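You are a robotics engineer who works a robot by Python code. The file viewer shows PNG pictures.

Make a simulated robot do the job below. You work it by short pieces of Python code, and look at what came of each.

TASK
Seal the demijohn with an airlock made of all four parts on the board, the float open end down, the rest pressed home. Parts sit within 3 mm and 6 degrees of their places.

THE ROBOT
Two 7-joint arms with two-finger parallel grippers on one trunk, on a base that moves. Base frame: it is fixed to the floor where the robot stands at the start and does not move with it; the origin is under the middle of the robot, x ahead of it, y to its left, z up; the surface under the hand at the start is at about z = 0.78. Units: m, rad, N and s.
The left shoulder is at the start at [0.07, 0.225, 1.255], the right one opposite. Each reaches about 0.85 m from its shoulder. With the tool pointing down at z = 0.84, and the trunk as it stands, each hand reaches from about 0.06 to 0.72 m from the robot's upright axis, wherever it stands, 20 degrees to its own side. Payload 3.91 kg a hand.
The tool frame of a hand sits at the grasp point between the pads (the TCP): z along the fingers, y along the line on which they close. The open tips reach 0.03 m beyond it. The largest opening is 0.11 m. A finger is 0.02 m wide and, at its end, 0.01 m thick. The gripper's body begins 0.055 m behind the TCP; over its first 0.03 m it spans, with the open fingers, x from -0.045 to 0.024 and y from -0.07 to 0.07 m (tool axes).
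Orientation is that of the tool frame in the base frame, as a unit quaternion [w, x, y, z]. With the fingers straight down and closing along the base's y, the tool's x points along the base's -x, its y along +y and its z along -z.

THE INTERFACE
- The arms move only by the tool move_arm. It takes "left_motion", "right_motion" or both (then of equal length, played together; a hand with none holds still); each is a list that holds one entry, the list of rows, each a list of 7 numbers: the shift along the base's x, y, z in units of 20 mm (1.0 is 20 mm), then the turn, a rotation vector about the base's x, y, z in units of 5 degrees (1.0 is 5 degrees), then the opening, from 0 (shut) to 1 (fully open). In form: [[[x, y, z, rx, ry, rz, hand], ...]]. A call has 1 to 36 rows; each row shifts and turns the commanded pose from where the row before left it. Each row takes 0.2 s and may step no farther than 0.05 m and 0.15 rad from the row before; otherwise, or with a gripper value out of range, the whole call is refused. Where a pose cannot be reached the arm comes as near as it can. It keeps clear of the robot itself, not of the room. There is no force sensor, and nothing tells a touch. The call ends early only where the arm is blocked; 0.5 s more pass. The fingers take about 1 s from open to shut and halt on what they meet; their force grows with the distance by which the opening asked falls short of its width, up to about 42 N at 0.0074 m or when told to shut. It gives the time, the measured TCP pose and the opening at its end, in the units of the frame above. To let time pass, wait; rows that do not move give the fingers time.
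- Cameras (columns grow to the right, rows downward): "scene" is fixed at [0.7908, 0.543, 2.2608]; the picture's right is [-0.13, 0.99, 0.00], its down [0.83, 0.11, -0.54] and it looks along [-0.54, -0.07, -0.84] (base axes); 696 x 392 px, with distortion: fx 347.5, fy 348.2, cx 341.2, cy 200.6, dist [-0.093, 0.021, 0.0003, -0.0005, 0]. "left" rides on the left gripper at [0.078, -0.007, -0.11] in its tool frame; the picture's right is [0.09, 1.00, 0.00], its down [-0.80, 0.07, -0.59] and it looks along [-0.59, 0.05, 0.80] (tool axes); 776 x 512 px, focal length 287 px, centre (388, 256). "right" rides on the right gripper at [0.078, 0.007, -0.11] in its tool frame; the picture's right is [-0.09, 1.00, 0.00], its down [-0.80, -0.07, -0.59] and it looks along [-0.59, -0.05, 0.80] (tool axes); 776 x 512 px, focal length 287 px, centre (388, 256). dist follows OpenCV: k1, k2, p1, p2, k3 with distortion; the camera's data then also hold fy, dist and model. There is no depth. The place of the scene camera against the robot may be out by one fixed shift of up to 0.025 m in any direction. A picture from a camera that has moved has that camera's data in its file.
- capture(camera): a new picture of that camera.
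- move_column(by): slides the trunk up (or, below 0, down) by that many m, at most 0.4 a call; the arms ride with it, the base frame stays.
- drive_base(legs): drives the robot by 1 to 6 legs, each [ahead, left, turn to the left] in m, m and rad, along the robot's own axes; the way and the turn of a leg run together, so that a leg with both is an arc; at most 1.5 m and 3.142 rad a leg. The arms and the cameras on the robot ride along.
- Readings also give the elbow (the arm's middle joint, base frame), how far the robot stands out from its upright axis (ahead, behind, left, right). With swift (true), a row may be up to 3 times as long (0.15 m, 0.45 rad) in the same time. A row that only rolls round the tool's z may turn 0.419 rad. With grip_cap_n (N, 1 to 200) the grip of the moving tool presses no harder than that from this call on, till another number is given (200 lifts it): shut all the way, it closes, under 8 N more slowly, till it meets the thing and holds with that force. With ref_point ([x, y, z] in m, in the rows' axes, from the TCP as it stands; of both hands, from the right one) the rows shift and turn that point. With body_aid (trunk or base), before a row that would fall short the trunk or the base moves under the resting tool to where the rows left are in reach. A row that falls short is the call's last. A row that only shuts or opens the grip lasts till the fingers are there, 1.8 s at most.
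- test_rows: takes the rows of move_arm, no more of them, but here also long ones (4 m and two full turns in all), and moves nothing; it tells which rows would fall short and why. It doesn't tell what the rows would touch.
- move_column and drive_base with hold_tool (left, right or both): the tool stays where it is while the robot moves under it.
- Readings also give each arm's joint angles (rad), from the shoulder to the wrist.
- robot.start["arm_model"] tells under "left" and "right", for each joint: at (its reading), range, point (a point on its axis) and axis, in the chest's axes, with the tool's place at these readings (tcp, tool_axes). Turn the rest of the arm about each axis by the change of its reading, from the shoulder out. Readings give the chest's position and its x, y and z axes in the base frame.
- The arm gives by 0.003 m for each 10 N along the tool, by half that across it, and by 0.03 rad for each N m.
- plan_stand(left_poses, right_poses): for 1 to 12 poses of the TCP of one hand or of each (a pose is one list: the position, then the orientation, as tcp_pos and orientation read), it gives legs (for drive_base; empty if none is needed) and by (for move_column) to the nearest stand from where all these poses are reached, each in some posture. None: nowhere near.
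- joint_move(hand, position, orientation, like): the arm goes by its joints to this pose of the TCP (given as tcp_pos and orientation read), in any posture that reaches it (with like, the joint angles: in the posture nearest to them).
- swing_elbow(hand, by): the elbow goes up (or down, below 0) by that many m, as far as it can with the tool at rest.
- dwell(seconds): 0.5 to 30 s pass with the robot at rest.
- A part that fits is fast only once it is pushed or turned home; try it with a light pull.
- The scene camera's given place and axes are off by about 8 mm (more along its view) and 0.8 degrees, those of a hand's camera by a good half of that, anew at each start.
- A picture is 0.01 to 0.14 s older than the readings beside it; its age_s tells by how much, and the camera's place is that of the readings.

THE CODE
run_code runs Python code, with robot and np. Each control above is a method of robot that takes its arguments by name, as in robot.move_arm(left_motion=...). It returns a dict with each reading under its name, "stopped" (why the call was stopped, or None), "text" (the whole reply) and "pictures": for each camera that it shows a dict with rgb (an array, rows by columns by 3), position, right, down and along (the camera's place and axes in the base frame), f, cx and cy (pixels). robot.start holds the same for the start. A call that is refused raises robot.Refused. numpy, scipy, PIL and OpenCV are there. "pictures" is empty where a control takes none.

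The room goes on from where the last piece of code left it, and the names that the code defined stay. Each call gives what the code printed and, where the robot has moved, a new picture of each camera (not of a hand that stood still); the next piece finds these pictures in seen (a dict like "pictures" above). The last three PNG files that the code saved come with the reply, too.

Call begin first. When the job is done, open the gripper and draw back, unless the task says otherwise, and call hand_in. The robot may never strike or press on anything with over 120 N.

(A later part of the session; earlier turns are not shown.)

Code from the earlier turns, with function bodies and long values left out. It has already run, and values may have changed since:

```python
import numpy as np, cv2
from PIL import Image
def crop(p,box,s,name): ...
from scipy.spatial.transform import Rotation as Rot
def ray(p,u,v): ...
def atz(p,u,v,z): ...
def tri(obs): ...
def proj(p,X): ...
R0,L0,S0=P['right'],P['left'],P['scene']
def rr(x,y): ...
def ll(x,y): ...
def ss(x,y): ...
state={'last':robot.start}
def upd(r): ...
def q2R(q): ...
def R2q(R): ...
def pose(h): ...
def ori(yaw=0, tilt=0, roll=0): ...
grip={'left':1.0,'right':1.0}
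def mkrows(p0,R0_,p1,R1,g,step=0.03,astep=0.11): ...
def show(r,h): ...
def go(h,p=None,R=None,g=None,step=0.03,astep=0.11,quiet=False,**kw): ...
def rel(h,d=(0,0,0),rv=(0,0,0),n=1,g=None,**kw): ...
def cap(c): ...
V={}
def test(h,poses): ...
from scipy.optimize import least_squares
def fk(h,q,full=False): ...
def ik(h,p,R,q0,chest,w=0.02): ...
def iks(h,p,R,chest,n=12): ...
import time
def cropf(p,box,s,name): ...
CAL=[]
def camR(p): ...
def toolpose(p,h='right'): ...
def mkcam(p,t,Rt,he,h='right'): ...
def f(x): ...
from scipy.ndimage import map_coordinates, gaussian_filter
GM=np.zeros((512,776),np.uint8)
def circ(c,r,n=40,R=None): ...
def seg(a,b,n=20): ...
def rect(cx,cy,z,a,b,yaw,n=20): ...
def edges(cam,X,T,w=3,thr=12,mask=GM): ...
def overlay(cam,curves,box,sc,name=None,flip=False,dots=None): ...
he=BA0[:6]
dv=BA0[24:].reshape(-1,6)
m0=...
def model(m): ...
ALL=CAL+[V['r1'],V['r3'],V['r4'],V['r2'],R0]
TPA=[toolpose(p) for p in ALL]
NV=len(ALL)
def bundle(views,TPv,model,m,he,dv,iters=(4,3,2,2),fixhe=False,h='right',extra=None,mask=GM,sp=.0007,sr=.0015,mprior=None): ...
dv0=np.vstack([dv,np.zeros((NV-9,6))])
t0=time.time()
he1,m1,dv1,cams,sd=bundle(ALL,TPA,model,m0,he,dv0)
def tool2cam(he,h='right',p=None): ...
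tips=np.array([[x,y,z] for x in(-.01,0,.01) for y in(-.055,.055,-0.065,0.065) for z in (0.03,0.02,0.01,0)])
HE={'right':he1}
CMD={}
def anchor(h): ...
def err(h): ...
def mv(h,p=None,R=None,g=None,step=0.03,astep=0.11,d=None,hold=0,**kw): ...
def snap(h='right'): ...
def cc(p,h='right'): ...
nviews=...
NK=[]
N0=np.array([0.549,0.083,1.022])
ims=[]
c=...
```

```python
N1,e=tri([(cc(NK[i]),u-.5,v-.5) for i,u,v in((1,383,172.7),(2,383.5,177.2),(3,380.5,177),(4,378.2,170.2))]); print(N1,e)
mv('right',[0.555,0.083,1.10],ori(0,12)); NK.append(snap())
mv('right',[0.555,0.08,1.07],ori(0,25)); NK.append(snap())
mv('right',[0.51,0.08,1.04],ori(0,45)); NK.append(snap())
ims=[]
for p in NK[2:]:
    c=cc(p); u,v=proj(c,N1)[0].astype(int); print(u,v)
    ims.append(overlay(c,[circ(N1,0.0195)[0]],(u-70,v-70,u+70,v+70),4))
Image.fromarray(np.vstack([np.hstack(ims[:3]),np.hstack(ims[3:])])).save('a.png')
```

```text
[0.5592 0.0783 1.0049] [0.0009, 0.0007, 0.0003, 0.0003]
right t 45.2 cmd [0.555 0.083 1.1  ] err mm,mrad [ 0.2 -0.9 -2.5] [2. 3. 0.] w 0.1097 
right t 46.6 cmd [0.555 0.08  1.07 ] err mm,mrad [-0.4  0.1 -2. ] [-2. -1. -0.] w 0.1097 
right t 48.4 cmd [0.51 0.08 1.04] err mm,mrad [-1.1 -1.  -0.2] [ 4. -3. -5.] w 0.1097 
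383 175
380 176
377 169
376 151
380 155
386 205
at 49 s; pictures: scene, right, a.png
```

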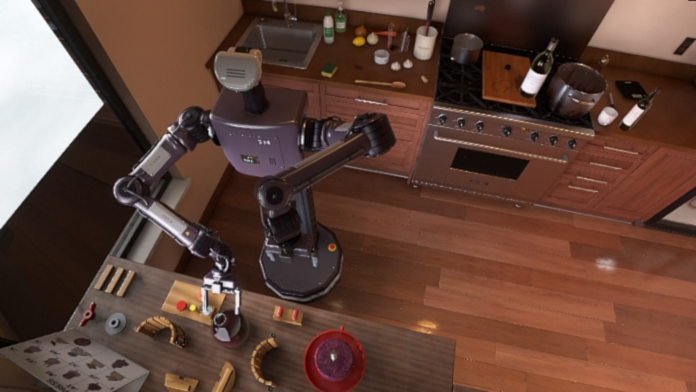

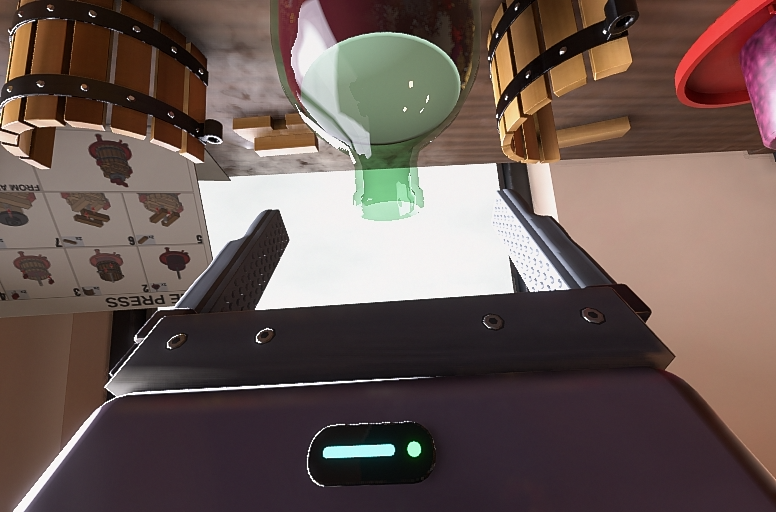

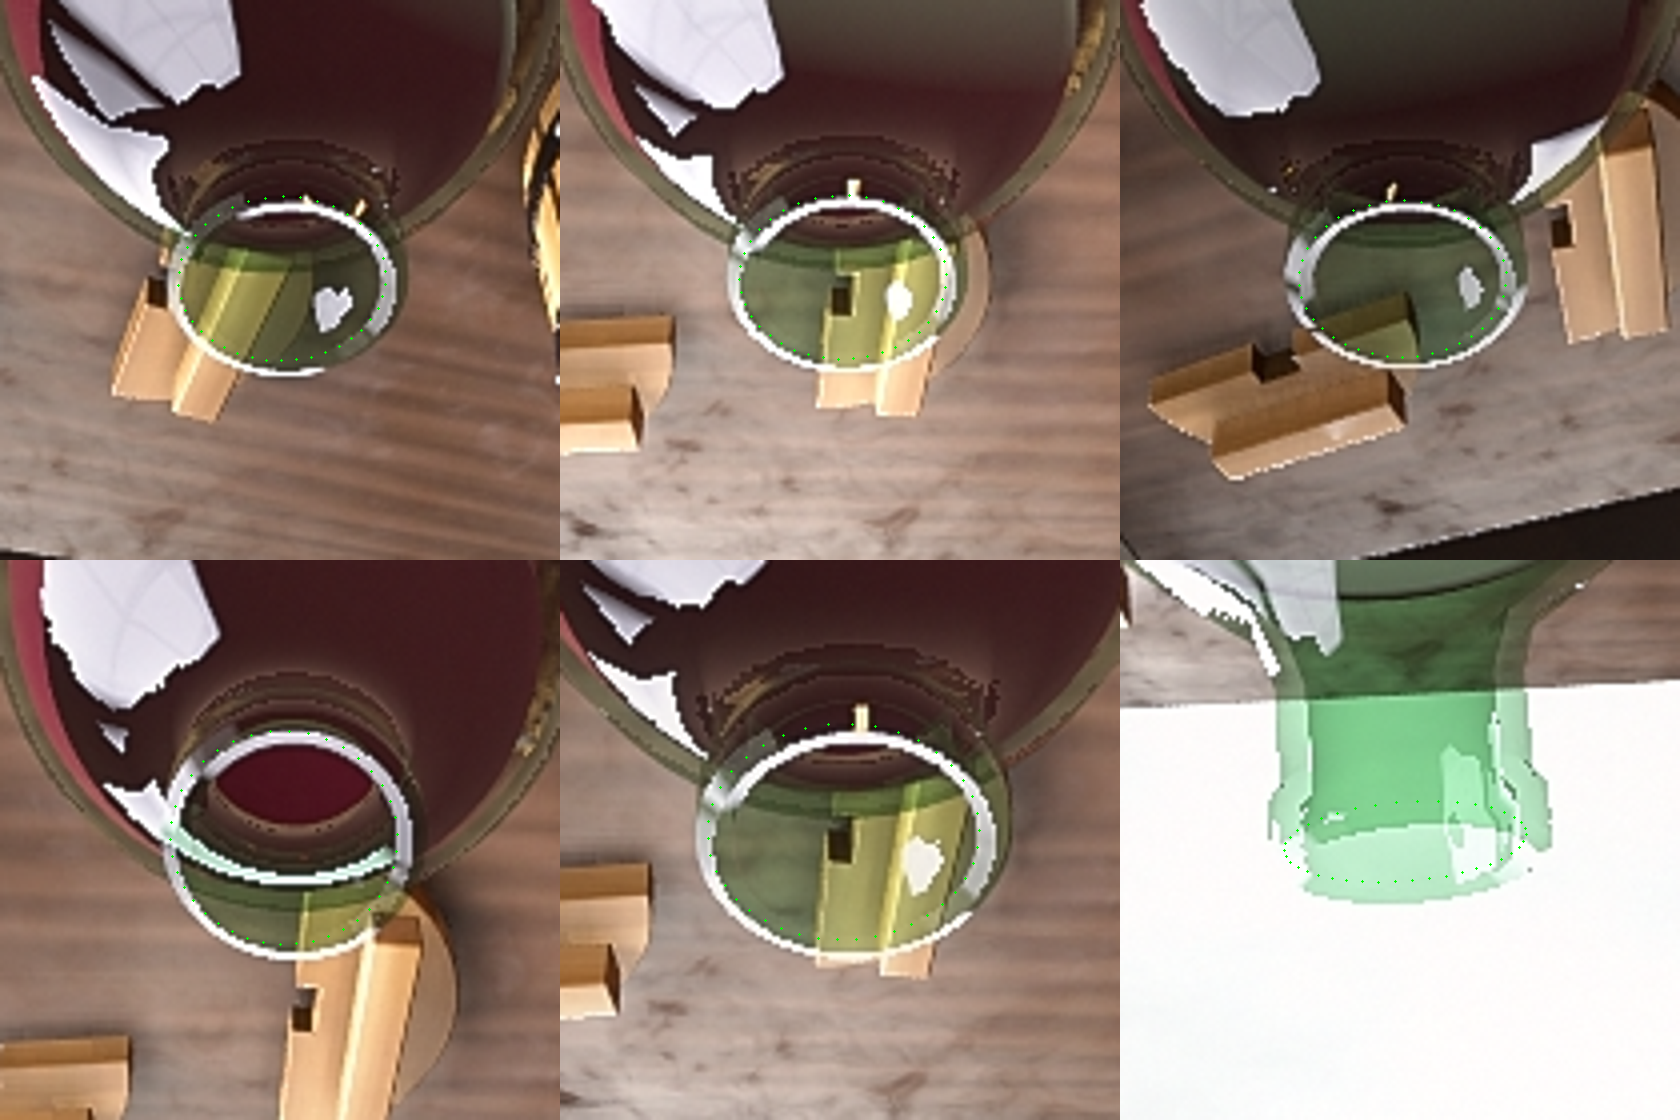

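```python
N2,e=tri([(cc(NK[i]),u-.5,v-.5) for i,u,v in((1,383,172.7),(2,383.5,177.2),(3,380.5,177),(4,378.2,170.2),(5,306+290/4,81+(846-560)/4),(6,310+(847-560)/4,85+(845-560)/4),(7,316+(1410-1120)/4,135+(862-560)/4))]); print(N2,e)
def mneck(m): return [circ(m[:3],m[3],60),circ(m[:3],m[4],60)]
vs=NK[1:]
_,mn,dvn,cn,sd=bundle(vs,[toolpose(p) for p in vs],mneck,np.r_[N2,0.0205,0.0178],he1,np.zeros((len(vs),6)),iters=(2,2,1.5,1.5),fixhe=True)
print(mn.round(4),sd[6:11].round(4)); print(dvn.round(4))
ims=[]
for c in cn[1:]:
    u,v=proj(c,mn[:3])[0].astype(int)
    ims.append(overlay(c,[k[0] for k in mneck(mn)],(u-50,v-45,u+50,v+45),6))
Image.fromarray(np.vstack([np.hstack(ims[:3]),np.hstack(ims[3:])])).save('a.png')
# body
B0,e=tri([(cams[7],190+(1432-800)/2-.5,(758-520)/2-.5),(cams[0],190+584/2-.5,455/2-.5),(cams[11],550-298/4-.5,280-277/4-.5)]); print('tube top',B0,e)
B1,e=tri([(cams[7],190+(1438-800)/2-.5,(763-520)/2-.5),(cams[11],550-300/4-.5,280-252/4-.5)]); print('rim',B1,e)
def body(x,y,z0=0.817,z1=0.872,r=0.018): return [circ([x,y,z0],r)[0],circ([x,y,z1],r)[0],circ([x,y,B0[2]],0.005,16)[0]]
ims=[]
for i in (0,6,7,8,11,12):
    c=cams[i];u,v=proj(c,[B0[0],B0[1],0.845])[0].astype(int)
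    ims.append(overlay(c,body(*B0[:2]),(u-55,v-55,u+55,v+55),5))
Image.fromarray(np.vstack([np.hstack(ims[:3]),np.hstack(ims[3:])])).save('b.png')
bx,by,bz=m1[6:9]
overlay(cams[12],[circ([bx,by,bz-0.014],0.0215)[0],circ([bx,by,0.797],0.015)[0],circ([bx,by,0.789],0.012)[0],circ([m1[11],m1[12],0.789],0.0215)[0],circ([m1[15],m1[16],0.789],0.012)[0]],(280,140,480,270),8,'c.png',True)
```

```text
[0.5581 0.0786 1.0067] [0.0015, 0.0007, 0.0005, 0.0007, 0.0008, 0.0002, 0.0013]
n 528 med 0.176
[0.5596 0.0794 1.0058 0.0202 0.018 ] [0.0007 0.0003 0.0007 0.0001 0.0001]
[[ 0.0005  0.0001  0.0004  0.     -0.0003 -0.    ]
 [-0.0003 -0.0001 -0.0001 -0.      0.0001 -0.    ]
 [ 0.      0.0002 -0.      0.0001  0.      0.    ]
 [-0.0001  0.0004  0.      0.0001 -0.      0.0001]
 [ 0.0001 -0.0006 -0.0001 -0.0002  0.     -0.    ]
 [-0.0004 -0.0003 -0.0005 -0.0001  0.0002 -0.    ]
 [ 0.0002  0.0003  0.0004 -0.     -0.      0.0001]]
tube top [ 0.4981 -0.0555  0.8693] [0.0012, 0.0005, 0.0006]
rim [ 0.4979 -0.056   0.8755] [0.0017, 0.0017]
at 49 s; pictures: a.png, b.png, c.png
```

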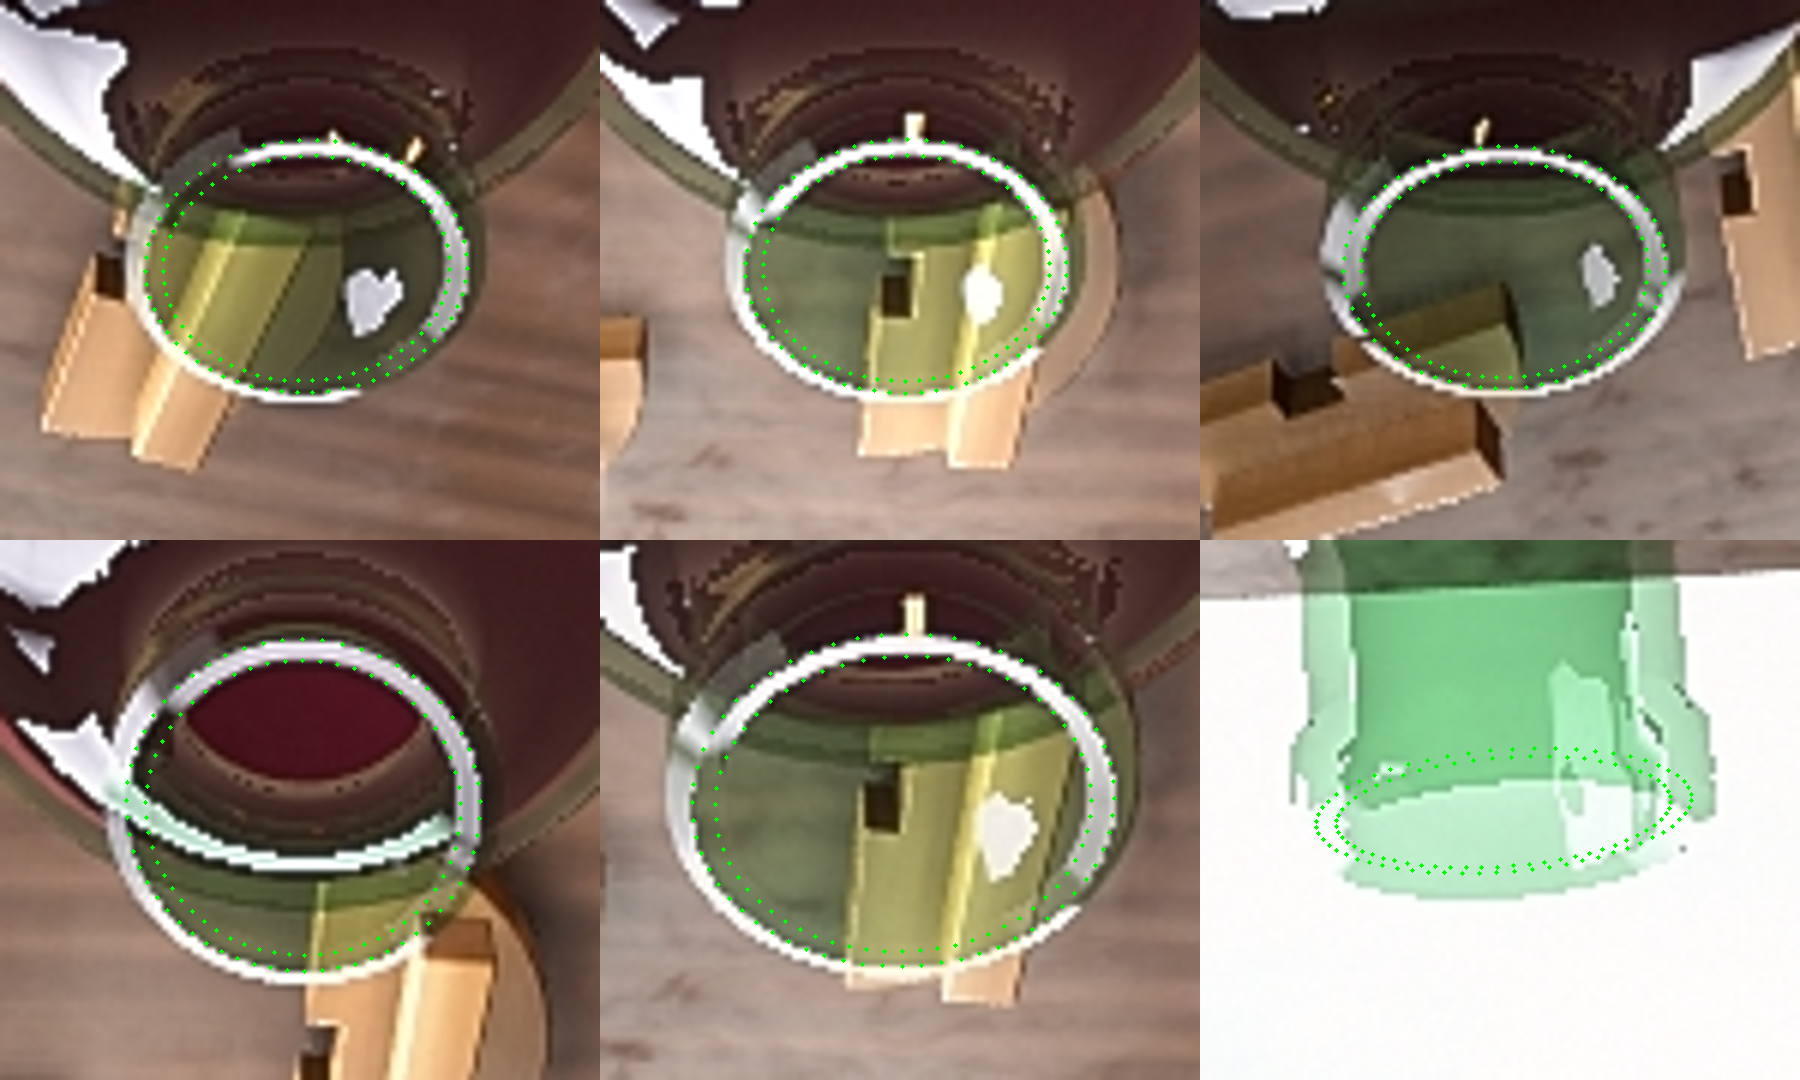

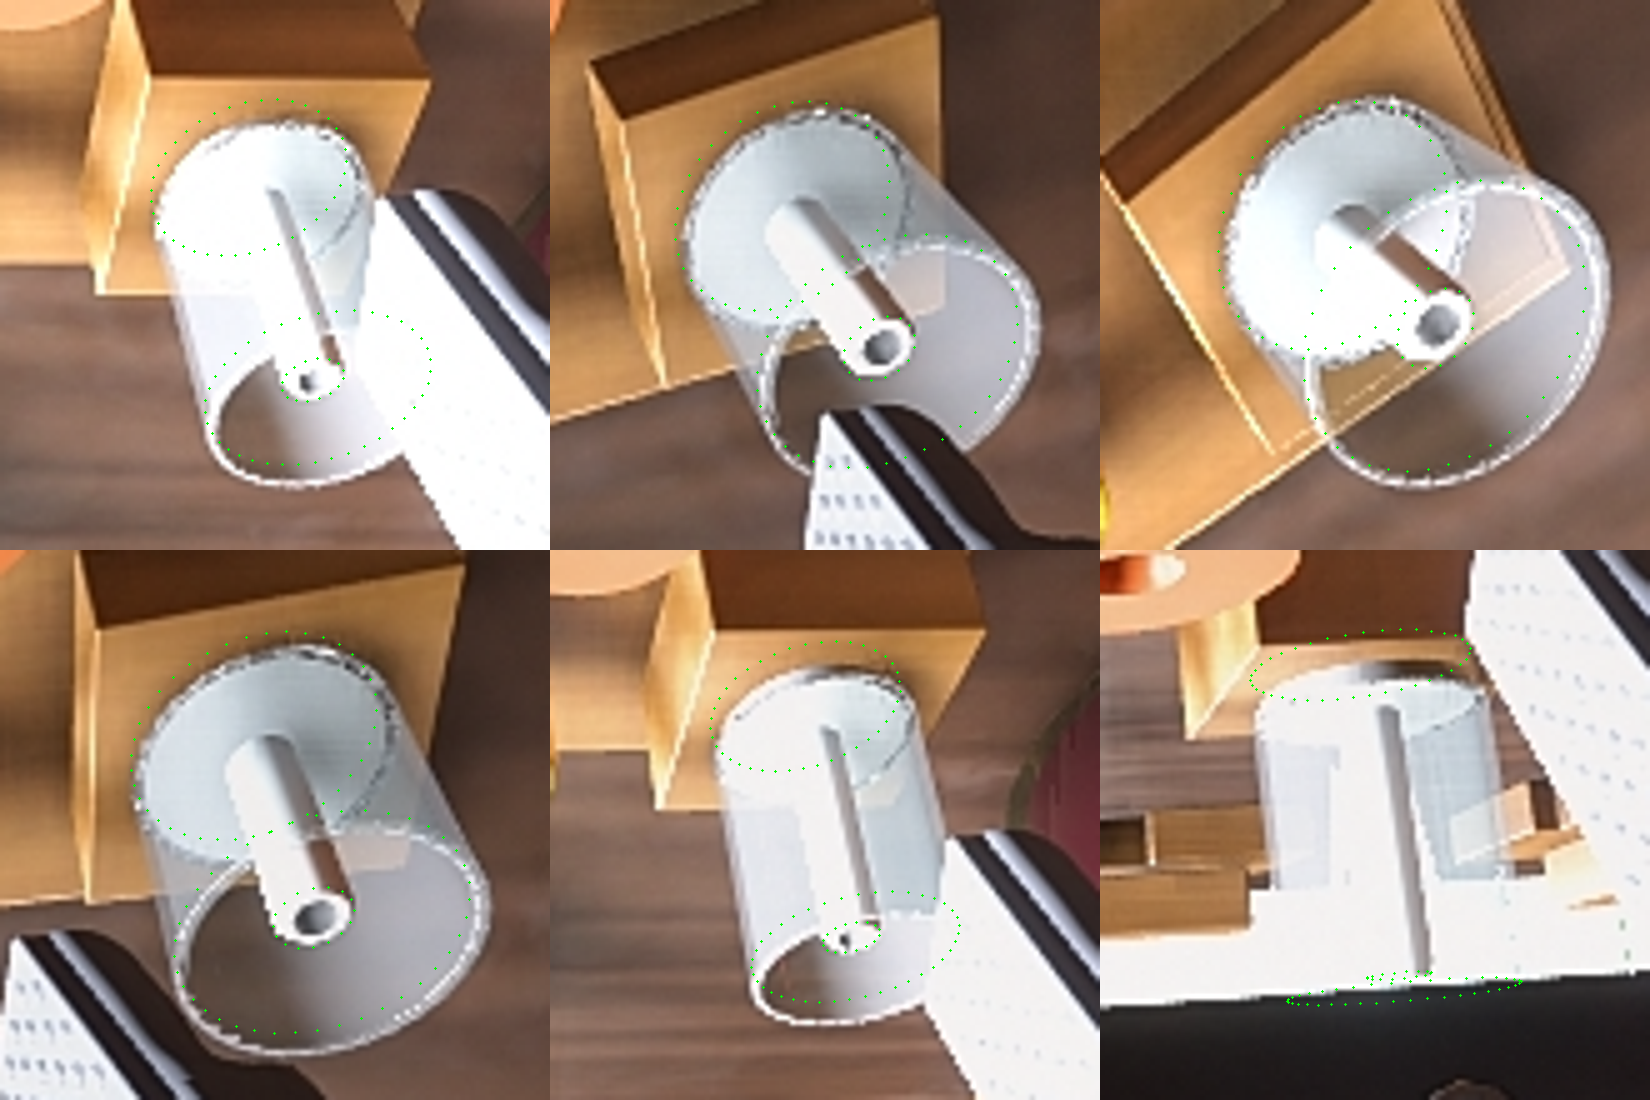

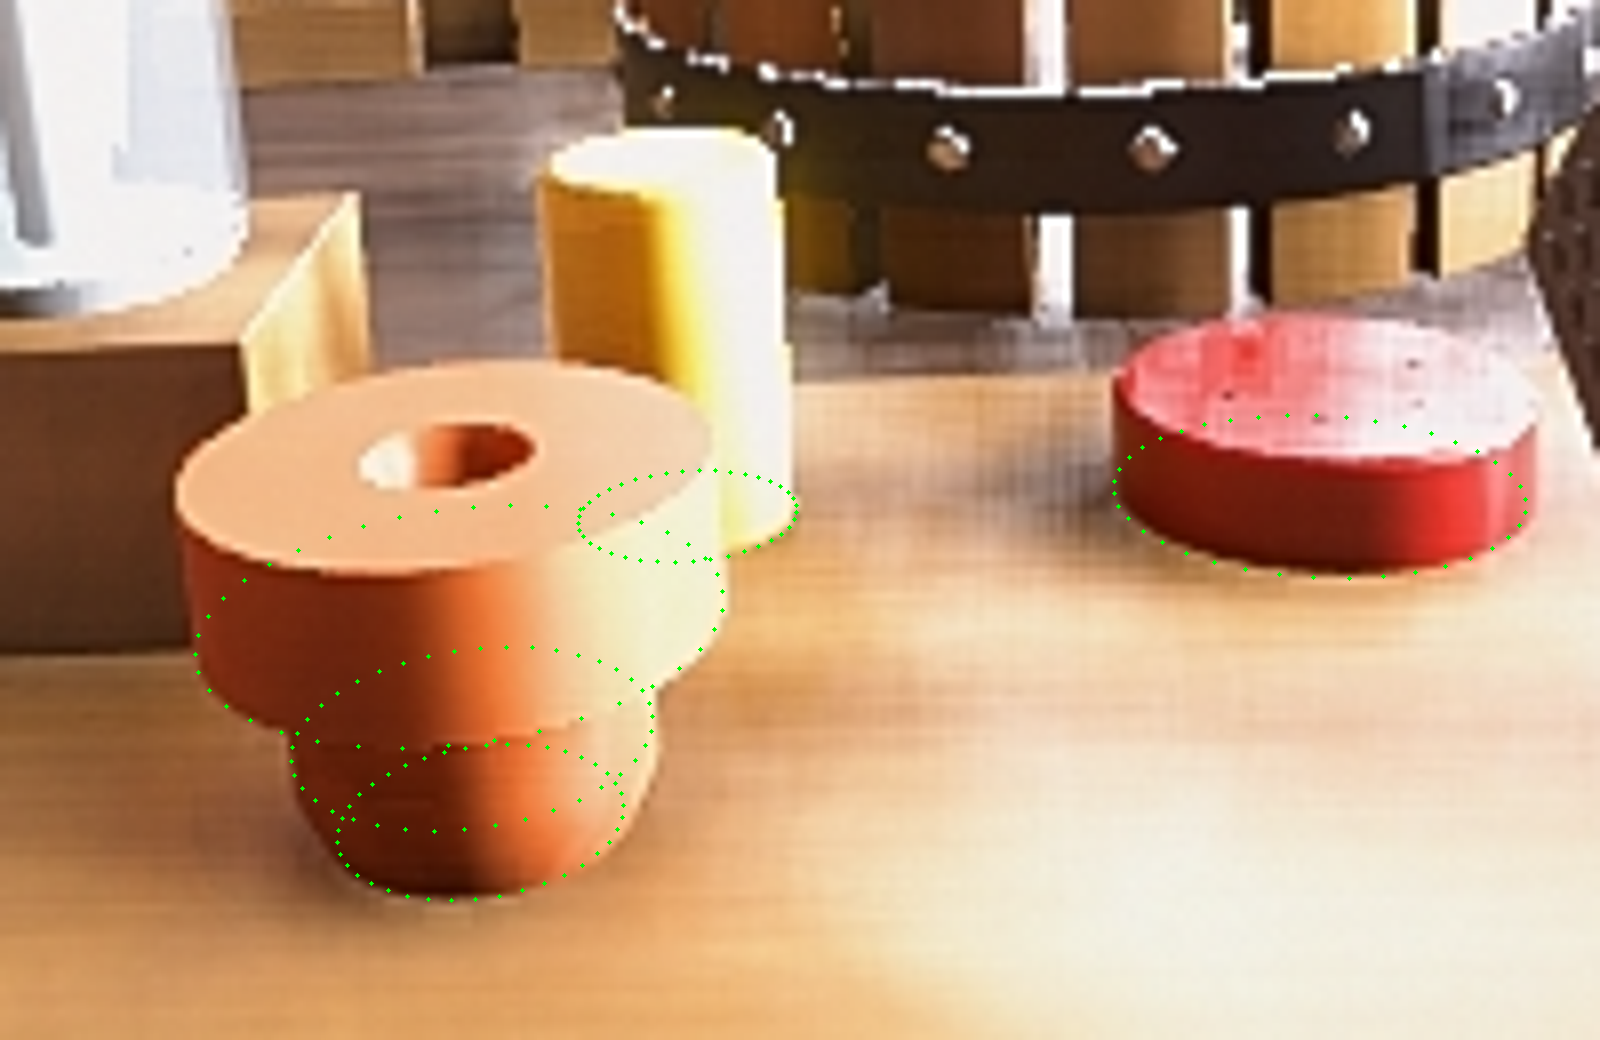

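```python
_,mn,dvn,cn,sd=bundle(vs,[toolpose(p) for p in vs],mneck,np.r_[0.5575,0.078,1.009,0.021,0.0186],he1,np.zeros((len(vs),6)),iters=(2,2,1.5,1.5),fixhe=True)
print(mn.round(4),sd[6:11].round(4)); print(dvn.round(4))
ims=[]
for c in cn[1:]:
    u,v=proj(c,mn[:3])[0].astype(int)
    ims.append(overlay(c,[k[0] for k in mneck(mn)],(u-50,v-45,u+50,v+45),6))
Image.fromarray(np.vstack([np.hstack(ims[:3]),np.hstack(ims[3:])])).save('a.png')
def mbody(m): return [circ(m[:3],m[3],50),circ([m[0],m[1],m[4]],m[5],16),circ([m[0],m[1],m[6]],m[3],40)]
ii=(0,1,4,6,7,8,9,11)
_,mb,_,cb,sd=bundle([ALL[i] for i in ii],[(cams[i]['t'],cams[i]['Rt']) for i in ii],mbody,np.r_[0.4982,-0.0555,0.877,0.0185,0.8693,0.005,0.823],he1,np.zeros((len(ii),6)),iters=(2,2,1.5),fixhe=True,sp=1e-4,sr=2e-4)
print(mb.round(4))
ims=[]
for i in (0,6,7,8,11,12):
    c=cams[i];u,v=proj(c,[B0[0],B0[1],0.845])[0].astype(int)
    ims.append(overlay(c,[k[0] for k in mbody(mb)],(u-55,v-55,u+55,v+55),5))
Image.fromarray(np.vstack([np.hstack(ims[:3]),np.hstack(ims[3:])])).save('b.png')
```

```text
n 618 med 0.289
[0.5588 0.0786 1.0083 0.0209 0.0189] [0.0007 0.0003 0.0007 0.0001 0.0001]
[[ 0.0001  0.0004  0.0002  0.0002 -0.0001  0.0001]
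 [ 0.0001  0.0003 -0.0001  0.0001 -0.0001  0.0001]
 [ 0.0001 -0.0001  0.0001 -0.     -0.0001 -0.    ]
 [ 0.0001 -0.0003  0.0003 -0.0001 -0.0002 -0.    ]
 [-0.0001 -0.0005 -0.0001 -0.0002  0.     -0.    ]
 [ 0.     -0.0001  0.0001 -0.0001 -0.0001 -0.    ]
 [-0.0002  0.0003 -0.0006 -0.0001  0.0002  0.0001]]
n 533 med 0.326
[ 0.4979 -0.0544  0.8768  0.0181  0.8697  0.0033  0.8223]
at 49 s; pictures: a.png, b.png
```

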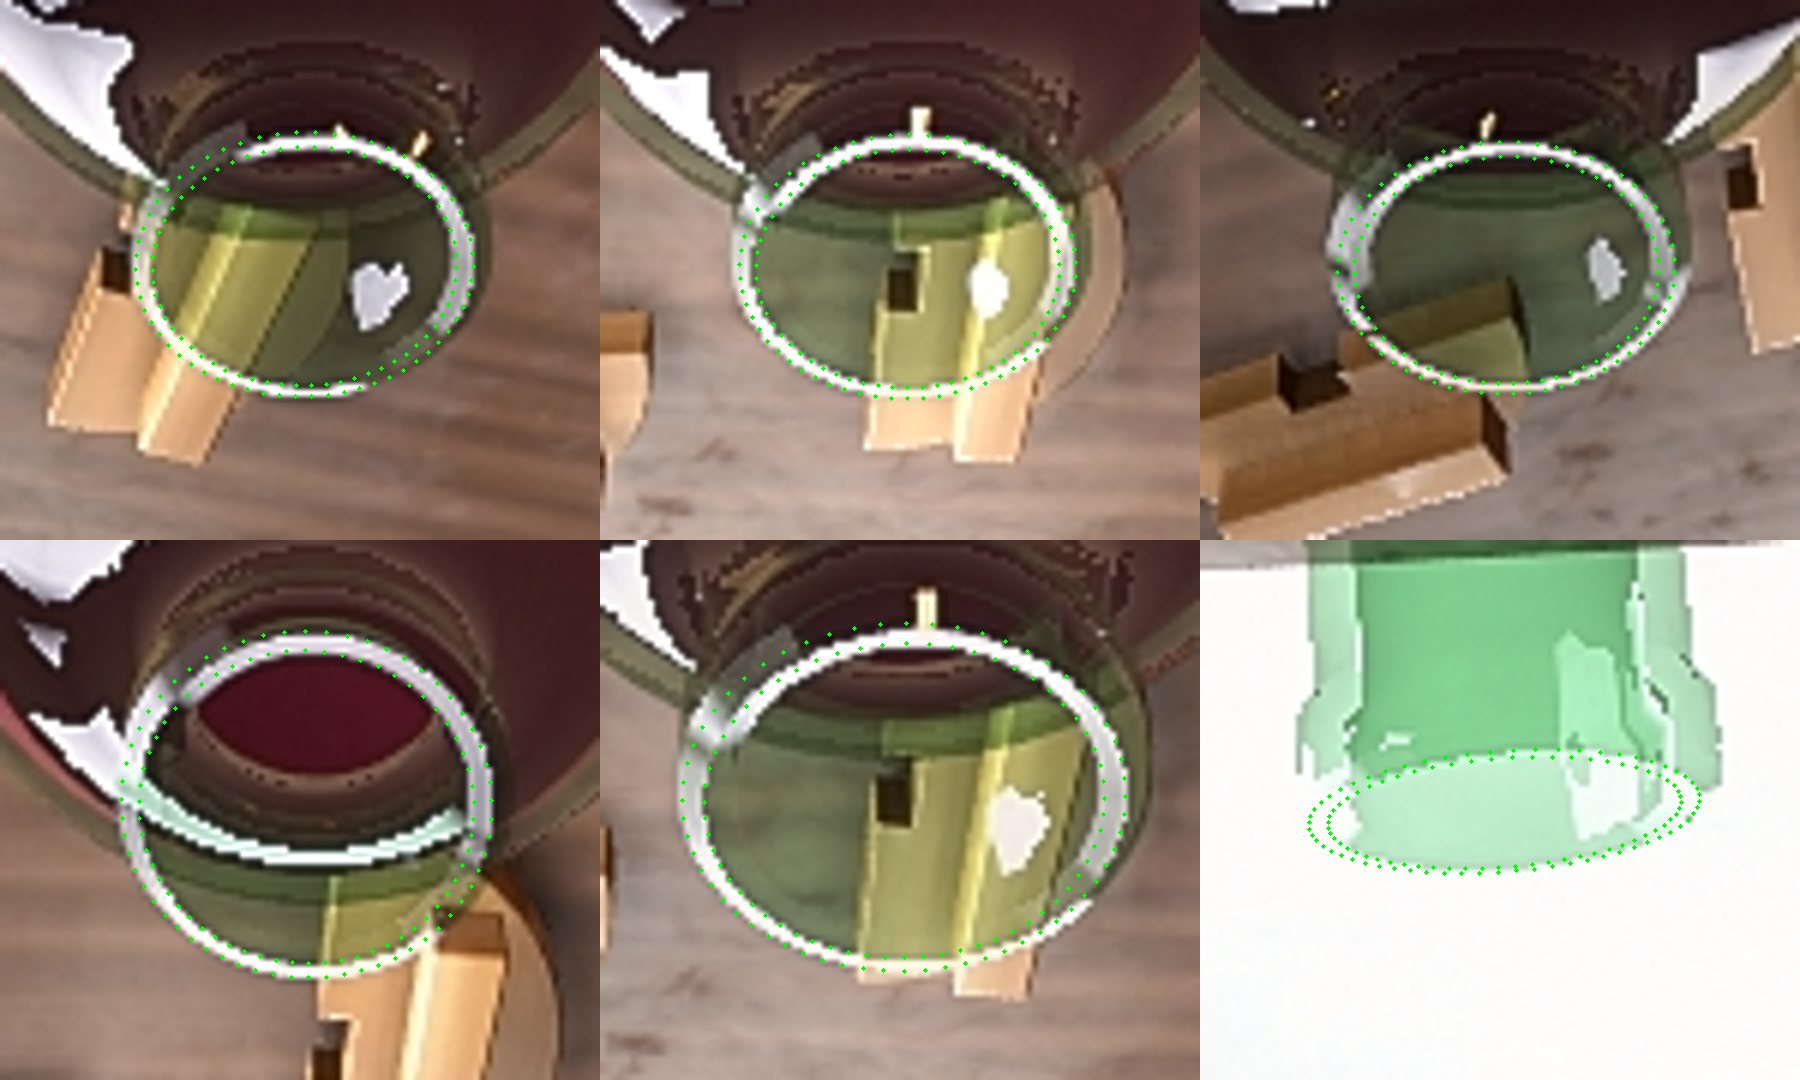

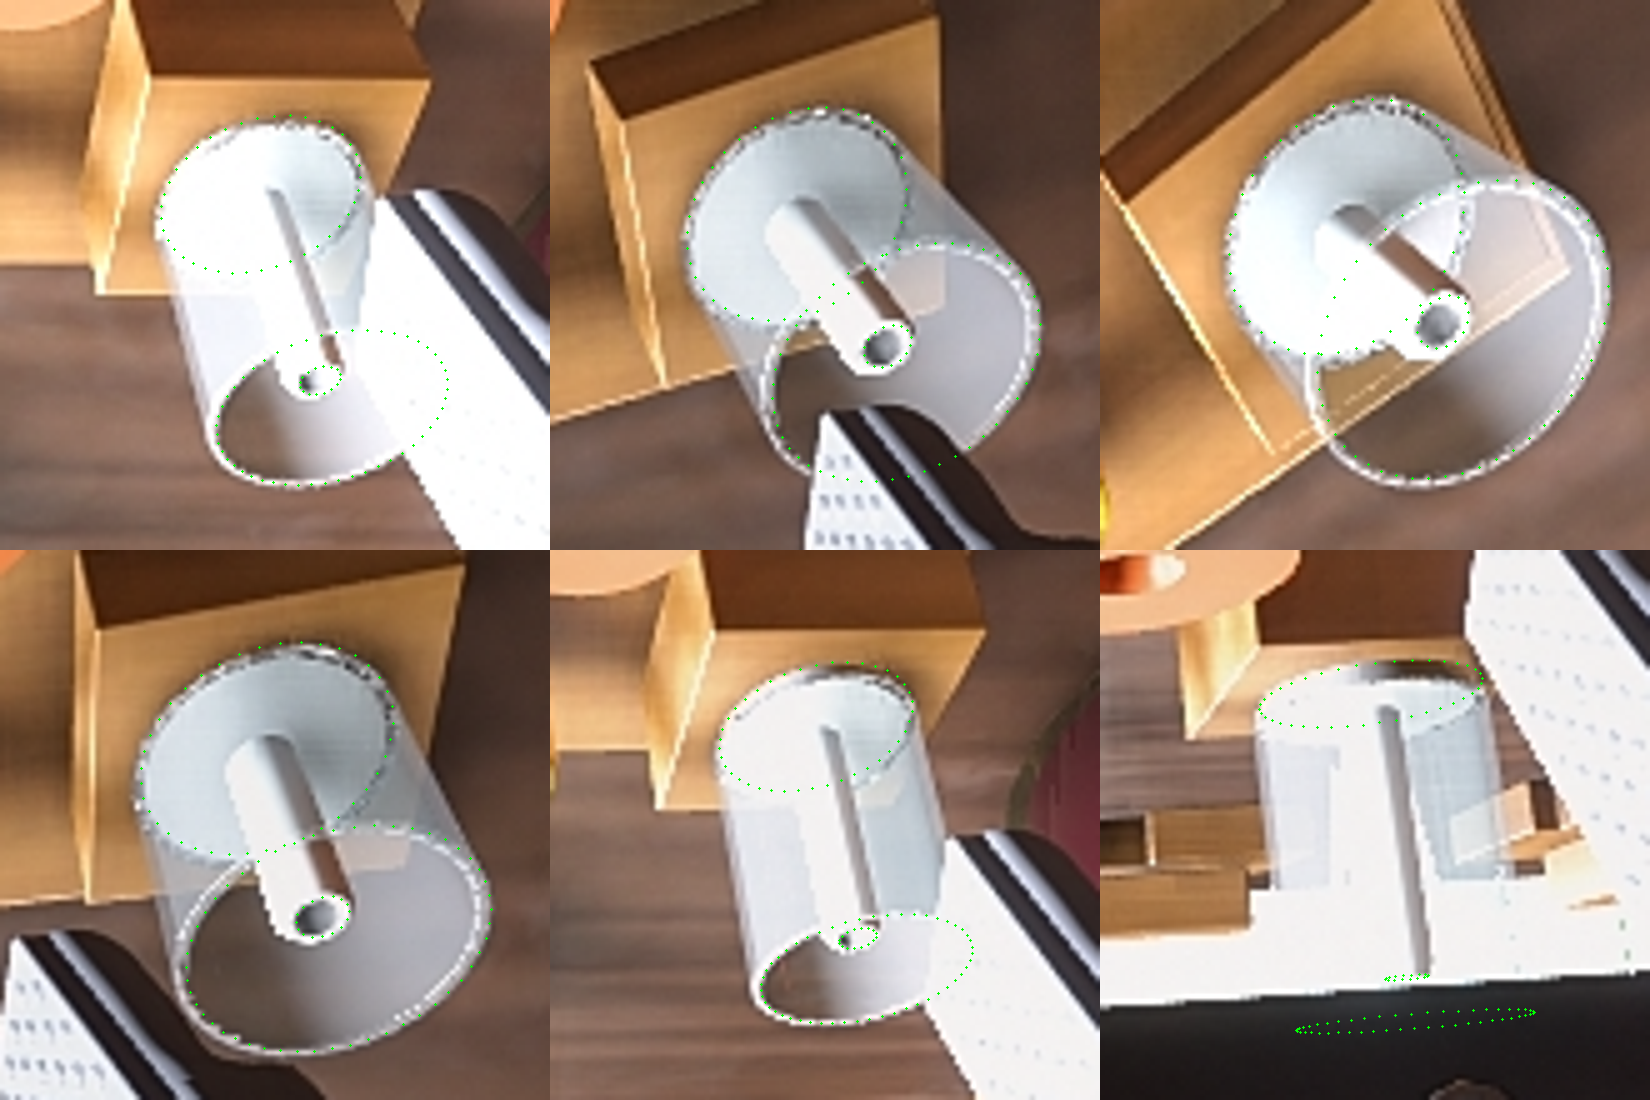

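```python
NECK=mn[:3].copy()
mv('right',[0.50,0.06,1.10],ori(0,30))
for tl in (0,5,10,15,20):
    for z in (1.08,1.12,1.16):
        p0,Rc=CMD['right']
        rows=mkrows(p0,Rc,[0.559,0.079,z],ori(0,tl),1,0.045,0.14)
        r=robot.test_rows(right_motion=[[[float(x) for x in row] for row in rows]])
        print(tl,z,r['text'][:130])
print(state['last']['text'])
```

```text
right t 50.0 cmd [0.5  0.06 1.1 ] err mm,mrad [ 0.  -2.  -0.6] [ 7. -2. -2.] w 0.1097 
0 1.08 every row is in reach
0 1.12 every row is in reach
0 1.16 every row is in reach
5 1.08 every row is in reach
5 1.12 every row is in reach
5 1.16 every row is in reach
10 1.08 every row is in reach
10 1.12 every row is in reach
10 1.16 every row is in reach
15 1.08 every row is in reach
15 1.12 every row is in reach
15 1.16 every row is in reach
20 1.08 every row is in reach
20 1.12 every row is in reach
20 1.16 every row is in reach
t: 50.0
left_tcp_pos: [0.4355, 0.3674, 1.3729]
left_orientation: [-0.001, 0.002, 1.0, 0.0]
left_gripper_width: 0.1101
left_joint angles: [2.51, 0.564, -2.173, 1.717, -1.461, 0.744, 2.524]
left_elbow: [0.1941, 0.5501, 1.6296]
right_tcp_pos: [0.5, 0.058, 1.0994]
right_orientation: [0.26, 0.002, 0.966, 0.003]
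right_gripper_width: 0.1097
right_joint angles: [1.391, 0.668, -1.637, 1.813, -1.155, -0.648, 2.594]
right_elbow: [0.2706, -0.2173, 1.3806]
right joints allow a turn about the tool's z of: [0.524, -5.934]
trunk travel left (down, up): [-0.922, 0.018]
robot x, y, heading: [-0.0395, 0.1819, -0.006]
stands out: [0.565, 0.265, 0.45, 0.461]
chest position: [-0.0352, 0.1811, 1.4259]
chest axes: [[1.0, -0.0054, -0.0043], [0.0054, 1.0, -0.0001], [0.0043, 0.0001, 1.0]]
at 50 s; pictures: scene, right
```

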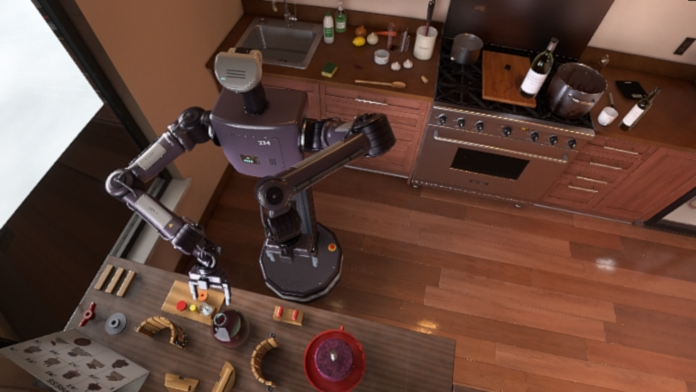

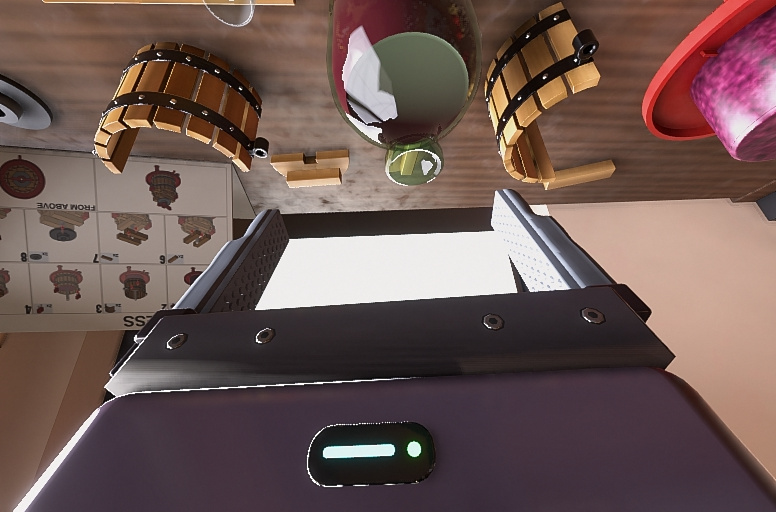

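```python
BUNG=m1[6:9].copy(); CAPP=m1[11:14].copy(); FLO=m1[15:18].copy(); BODY=np.array([0.498,-0.055,0.877])
test('right',[([0.44,-0.098,1.05],ori(0,10)),([BUNG[0],BUNG[1],0.84],ori())])
mv('right',[0.44,-0.098,1.05],ori(0,10),g=0.62)
mv('right',[BUNG[0],BUNG[1],0.875],ori())
p=snap(); print(state['last']['right_joint angles'])
def localize(p,mdl=None,m=None,mask=None,iters=(3,2,1.5)):
    # true tool pose from known things
    _,_,d,cs,_=bundle([p],[toolpose(p)],mdl or (lambda mm:model(m1)),np.zeros(1),he1,np.zeros((1,6)),iters=iters,fixhe=True,mask=mask,mprior=np.ones(1))
    c=cs[0]; print('tool',c['t'].round(4),'vs cmd mm',((c['t']-p['cmd'][0])*1000).round(1),'mrad',((c['Rt']*p['cmd'][1].inv()).as_rotvec()*1000).round(0))
    return c
c=localize(p)
overlay(c,[k[0] for k in model(m1)],(240,60,560,310),4,'a.png')
```

```text
9 every row is in reach
right t 52.4 cmd [ 0.44  -0.098  1.05 ] err mm,mrad [ 0.7  0.4 -1.5] [ 2. -6.  0.] w 0.0683 
right t 54.1 cmd [ 0.4371 -0.0978  0.875 ] err mm,mrad [ 1.  -1.4  0.5] [-2. -2.  0.] w 0.0683 
[1.086, 0.702, -1.789, 1.215, -0.937, -0.171, 2.068]
n 143 med 0.167
tool [ 0.4374 -0.0985  0.8759] vs cmd mm [ 0.2 -0.7  0.9] mrad [-3. -3. -2.]
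at 55 s; pictures: scene, right, a.png
```

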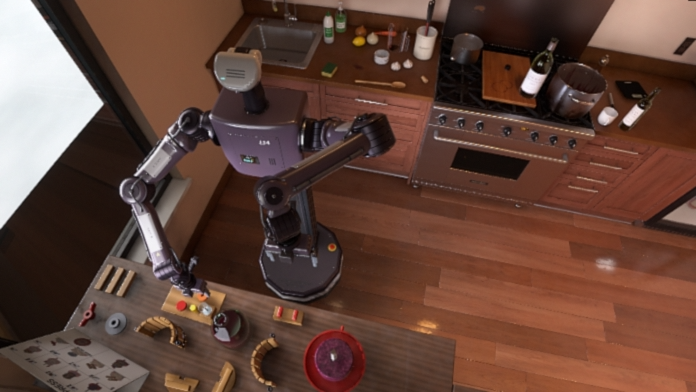

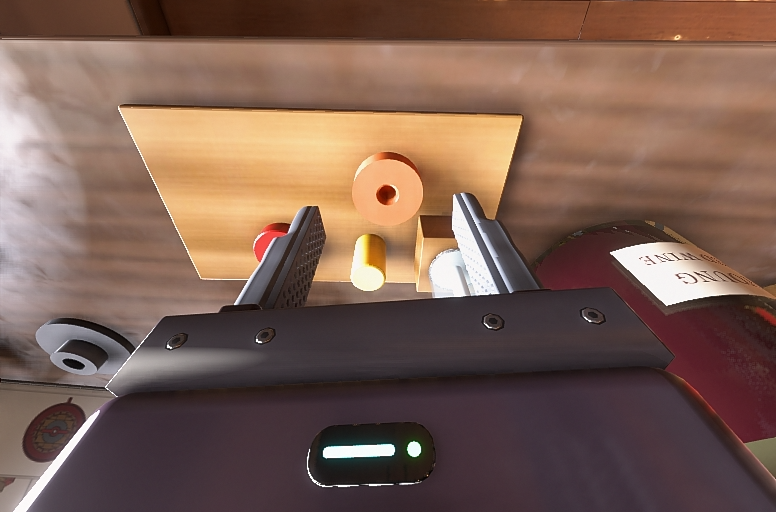

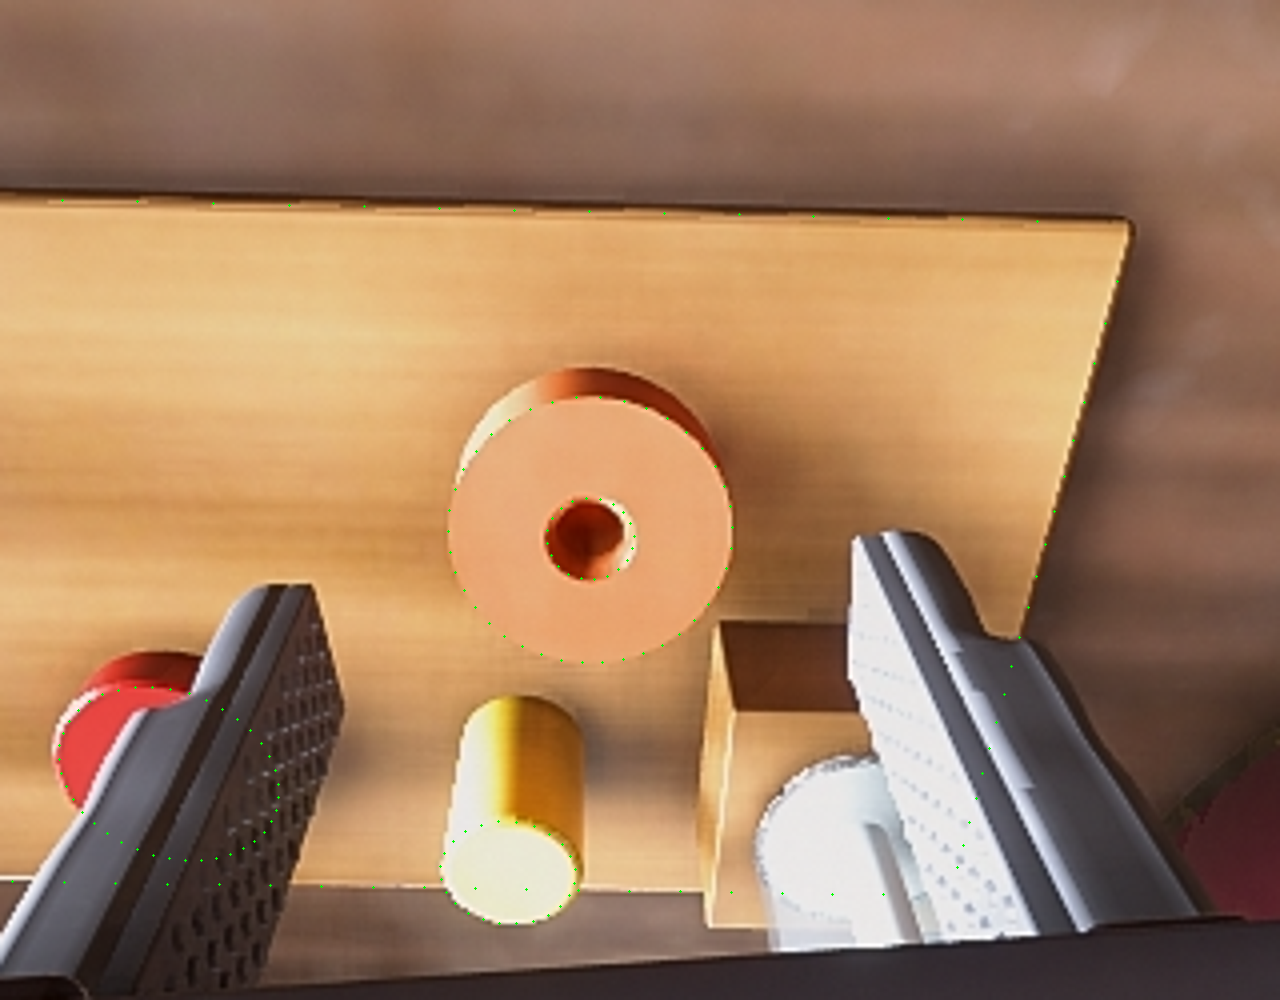

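```python
mv('right',[BUNG[0],BUNG[1]+0.0005,0.838],step=0.012)
p=snap(); c=localize(p)
mv('right',g=0.45)
mv('right',g=0.0,grip_cap_n=7)
mv('right',g=0.0,hold=2,grip_cap_n=200)
p=snap(); c=localize(p)
overlay(c,[k[0] for k in model(m1)],(280,130,500,310),6,'a.png')
```

```text
right t 55.8 cmd [ 0.4371 -0.0973  0.838 ] err mm,mrad [-0.1 -0.6 -1.9] [0. 0. 0.] w 0.0683 
n 121 med 0.169
tool [ 0.4365 -0.0978  0.8374] vs cmd mm [-0.6 -0.5 -0.6] mrad [-2. -1. -1.]
right t 57.1 cmd [ 0.4371 -0.0973  0.838 ] err mm,mrad [ 0.7 -0.6 -1.2] [-2.  0.  0.] w 0.0492 
right t 58.7 cmd [ 0.4371 -0.0973  0.838 ] err mm,mrad [ 0.4 -0.4 -1.2] [ 0.  4. -2.] w 0.042 
right t 59.4 cmd [ 0.4371 -0.0973  0.838 ] err mm,mrad [ 0.6 -0.5 -1.2] [ 4. -2.  0.] w 0.0417 
n 128 med 0.236
tool [ 0.437  -0.0985  0.8375] vs cmd mm [-0.1 -1.1 -0.5] mrad [ 3. -1. -1.]
at 60 s; pictures: scene, right, a.png
```

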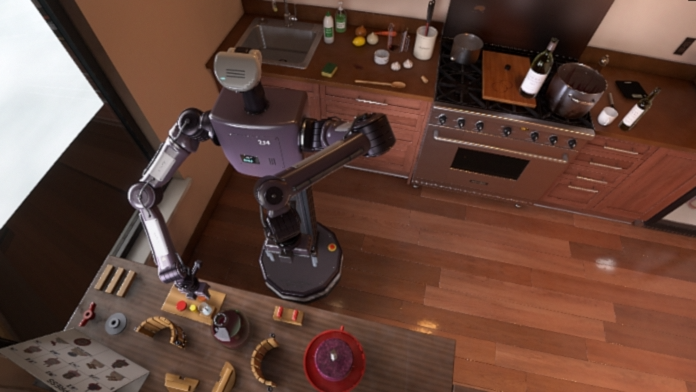

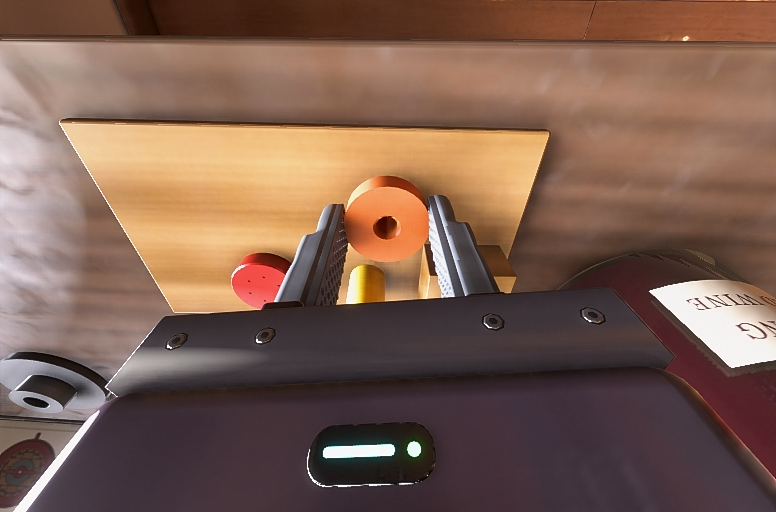

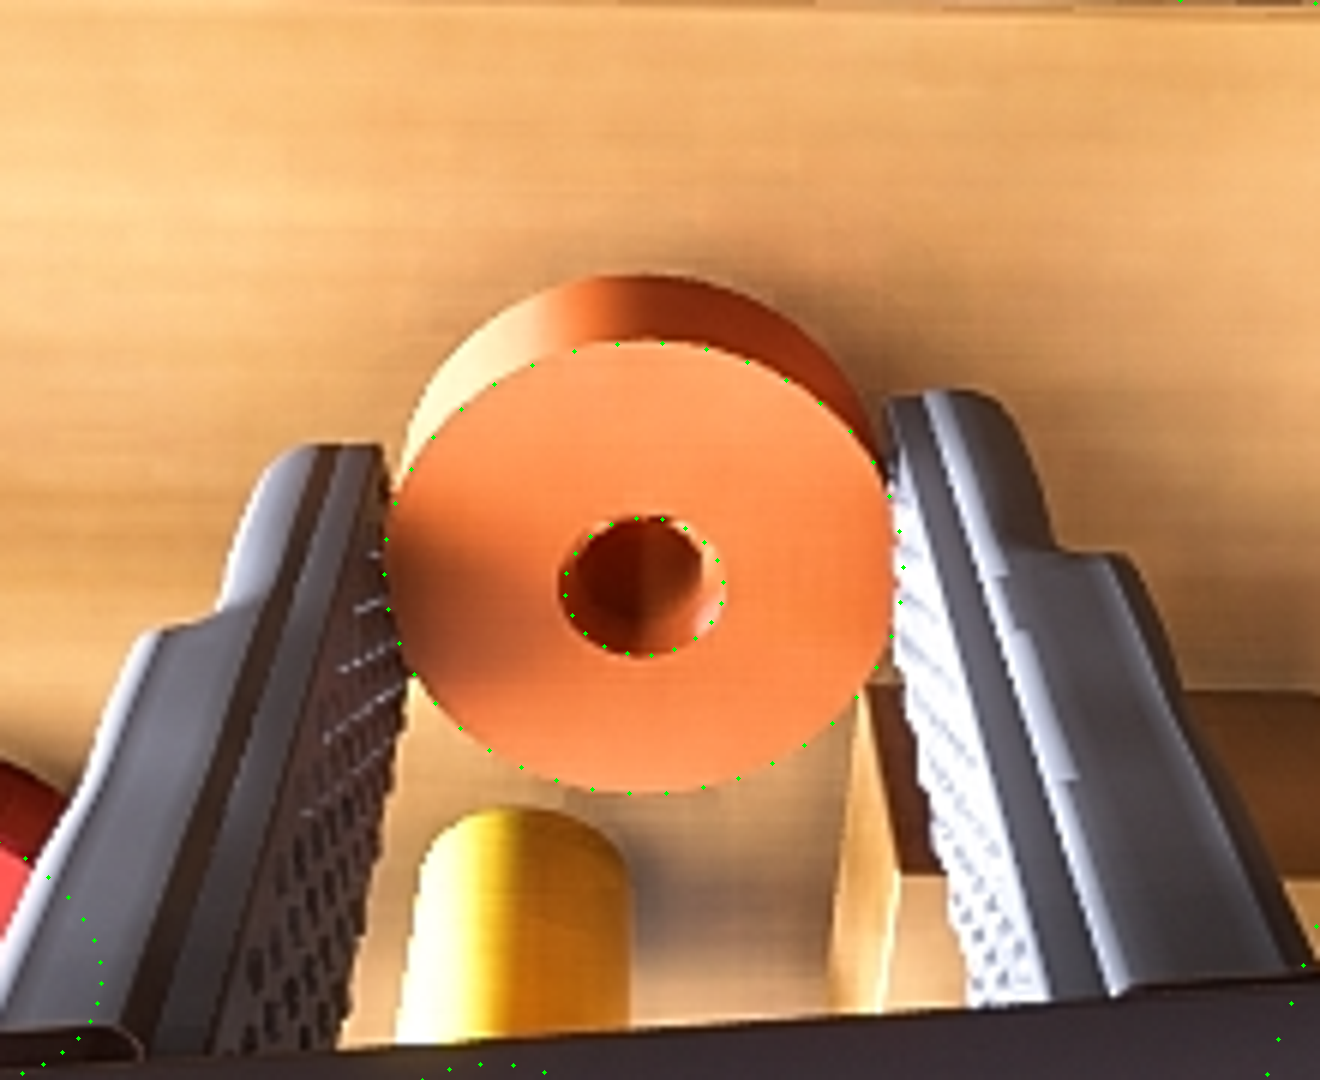

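```python
mv('right',d=[0,0,0.04],step=0.015)
test('right',[([0.44,-0.098,1.10],ori()),([NECK[0],NECK[1],1.10],ori()),([NECK[0],NECK[1],1.035],ori())])
mv('right',[0.44,-0.098,1.10])
mv('right',[NECK[0],NECK[1],1.105])
p=snap(); print(state['last']['right_joint angles'],state['last']['trunk travel left (down, up)'])
def inhand(p,mdl,m,iters=(3,2,1.5),mask=None,mprior=None):
    # fit a model given in the tool frame
    _,mm,_,cs,_=bundle([p],[(np.zeros(3),Rot.identity())],mdl,np.array(m,float),he1,np.zeros((1,6)),iters=iters,fixhe=True,mask=mask,sp=1e-6,sr=1e-6,mprior=mprior)
    return mm,cs[0]
def mb_t(m): return [circ(m[:3],0.0215),circ(m[:3],0.0067,20),circ(m[:3]+[0,0,0.014],0.0215)]
hb,ct=inhand(p,mb_t,[0,0.0005,0.0157]); print(hb.round(4))
c=cc(p)
im=overlay(c,[k[0] for k in mneck(mn)],(300,100,480,290),6,'a.png')
```

```text
right t 61.0 cmd [ 0.4371 -0.0973  0.878 ] err mm,mrad [ 0.4  0.7 -1.6] [ 2. -2.  0.] w 0.0417 
12 every row is in reach
right t 63.2 cmd [ 0.44  -0.098  1.1  ] err mm,mrad [ 0.8 -1.2 -1. ] [ 4.  0. -2.] w 0.0417 
right t 65.4 cmd [0.5588 0.0786 1.105 ] err mm,mrad [-1.9 -0.5  1.6] [ 2. -2.  0.] w 0.0417 
[1.634, 0.197, -1.941, 1.011, -1.29, 0.237, 2.403] [-0.926, 0.014]
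n 69 med 0.174
[0.0003 0.0004 0.0152]
at 66 s; pictures: scene, right, a.png
```

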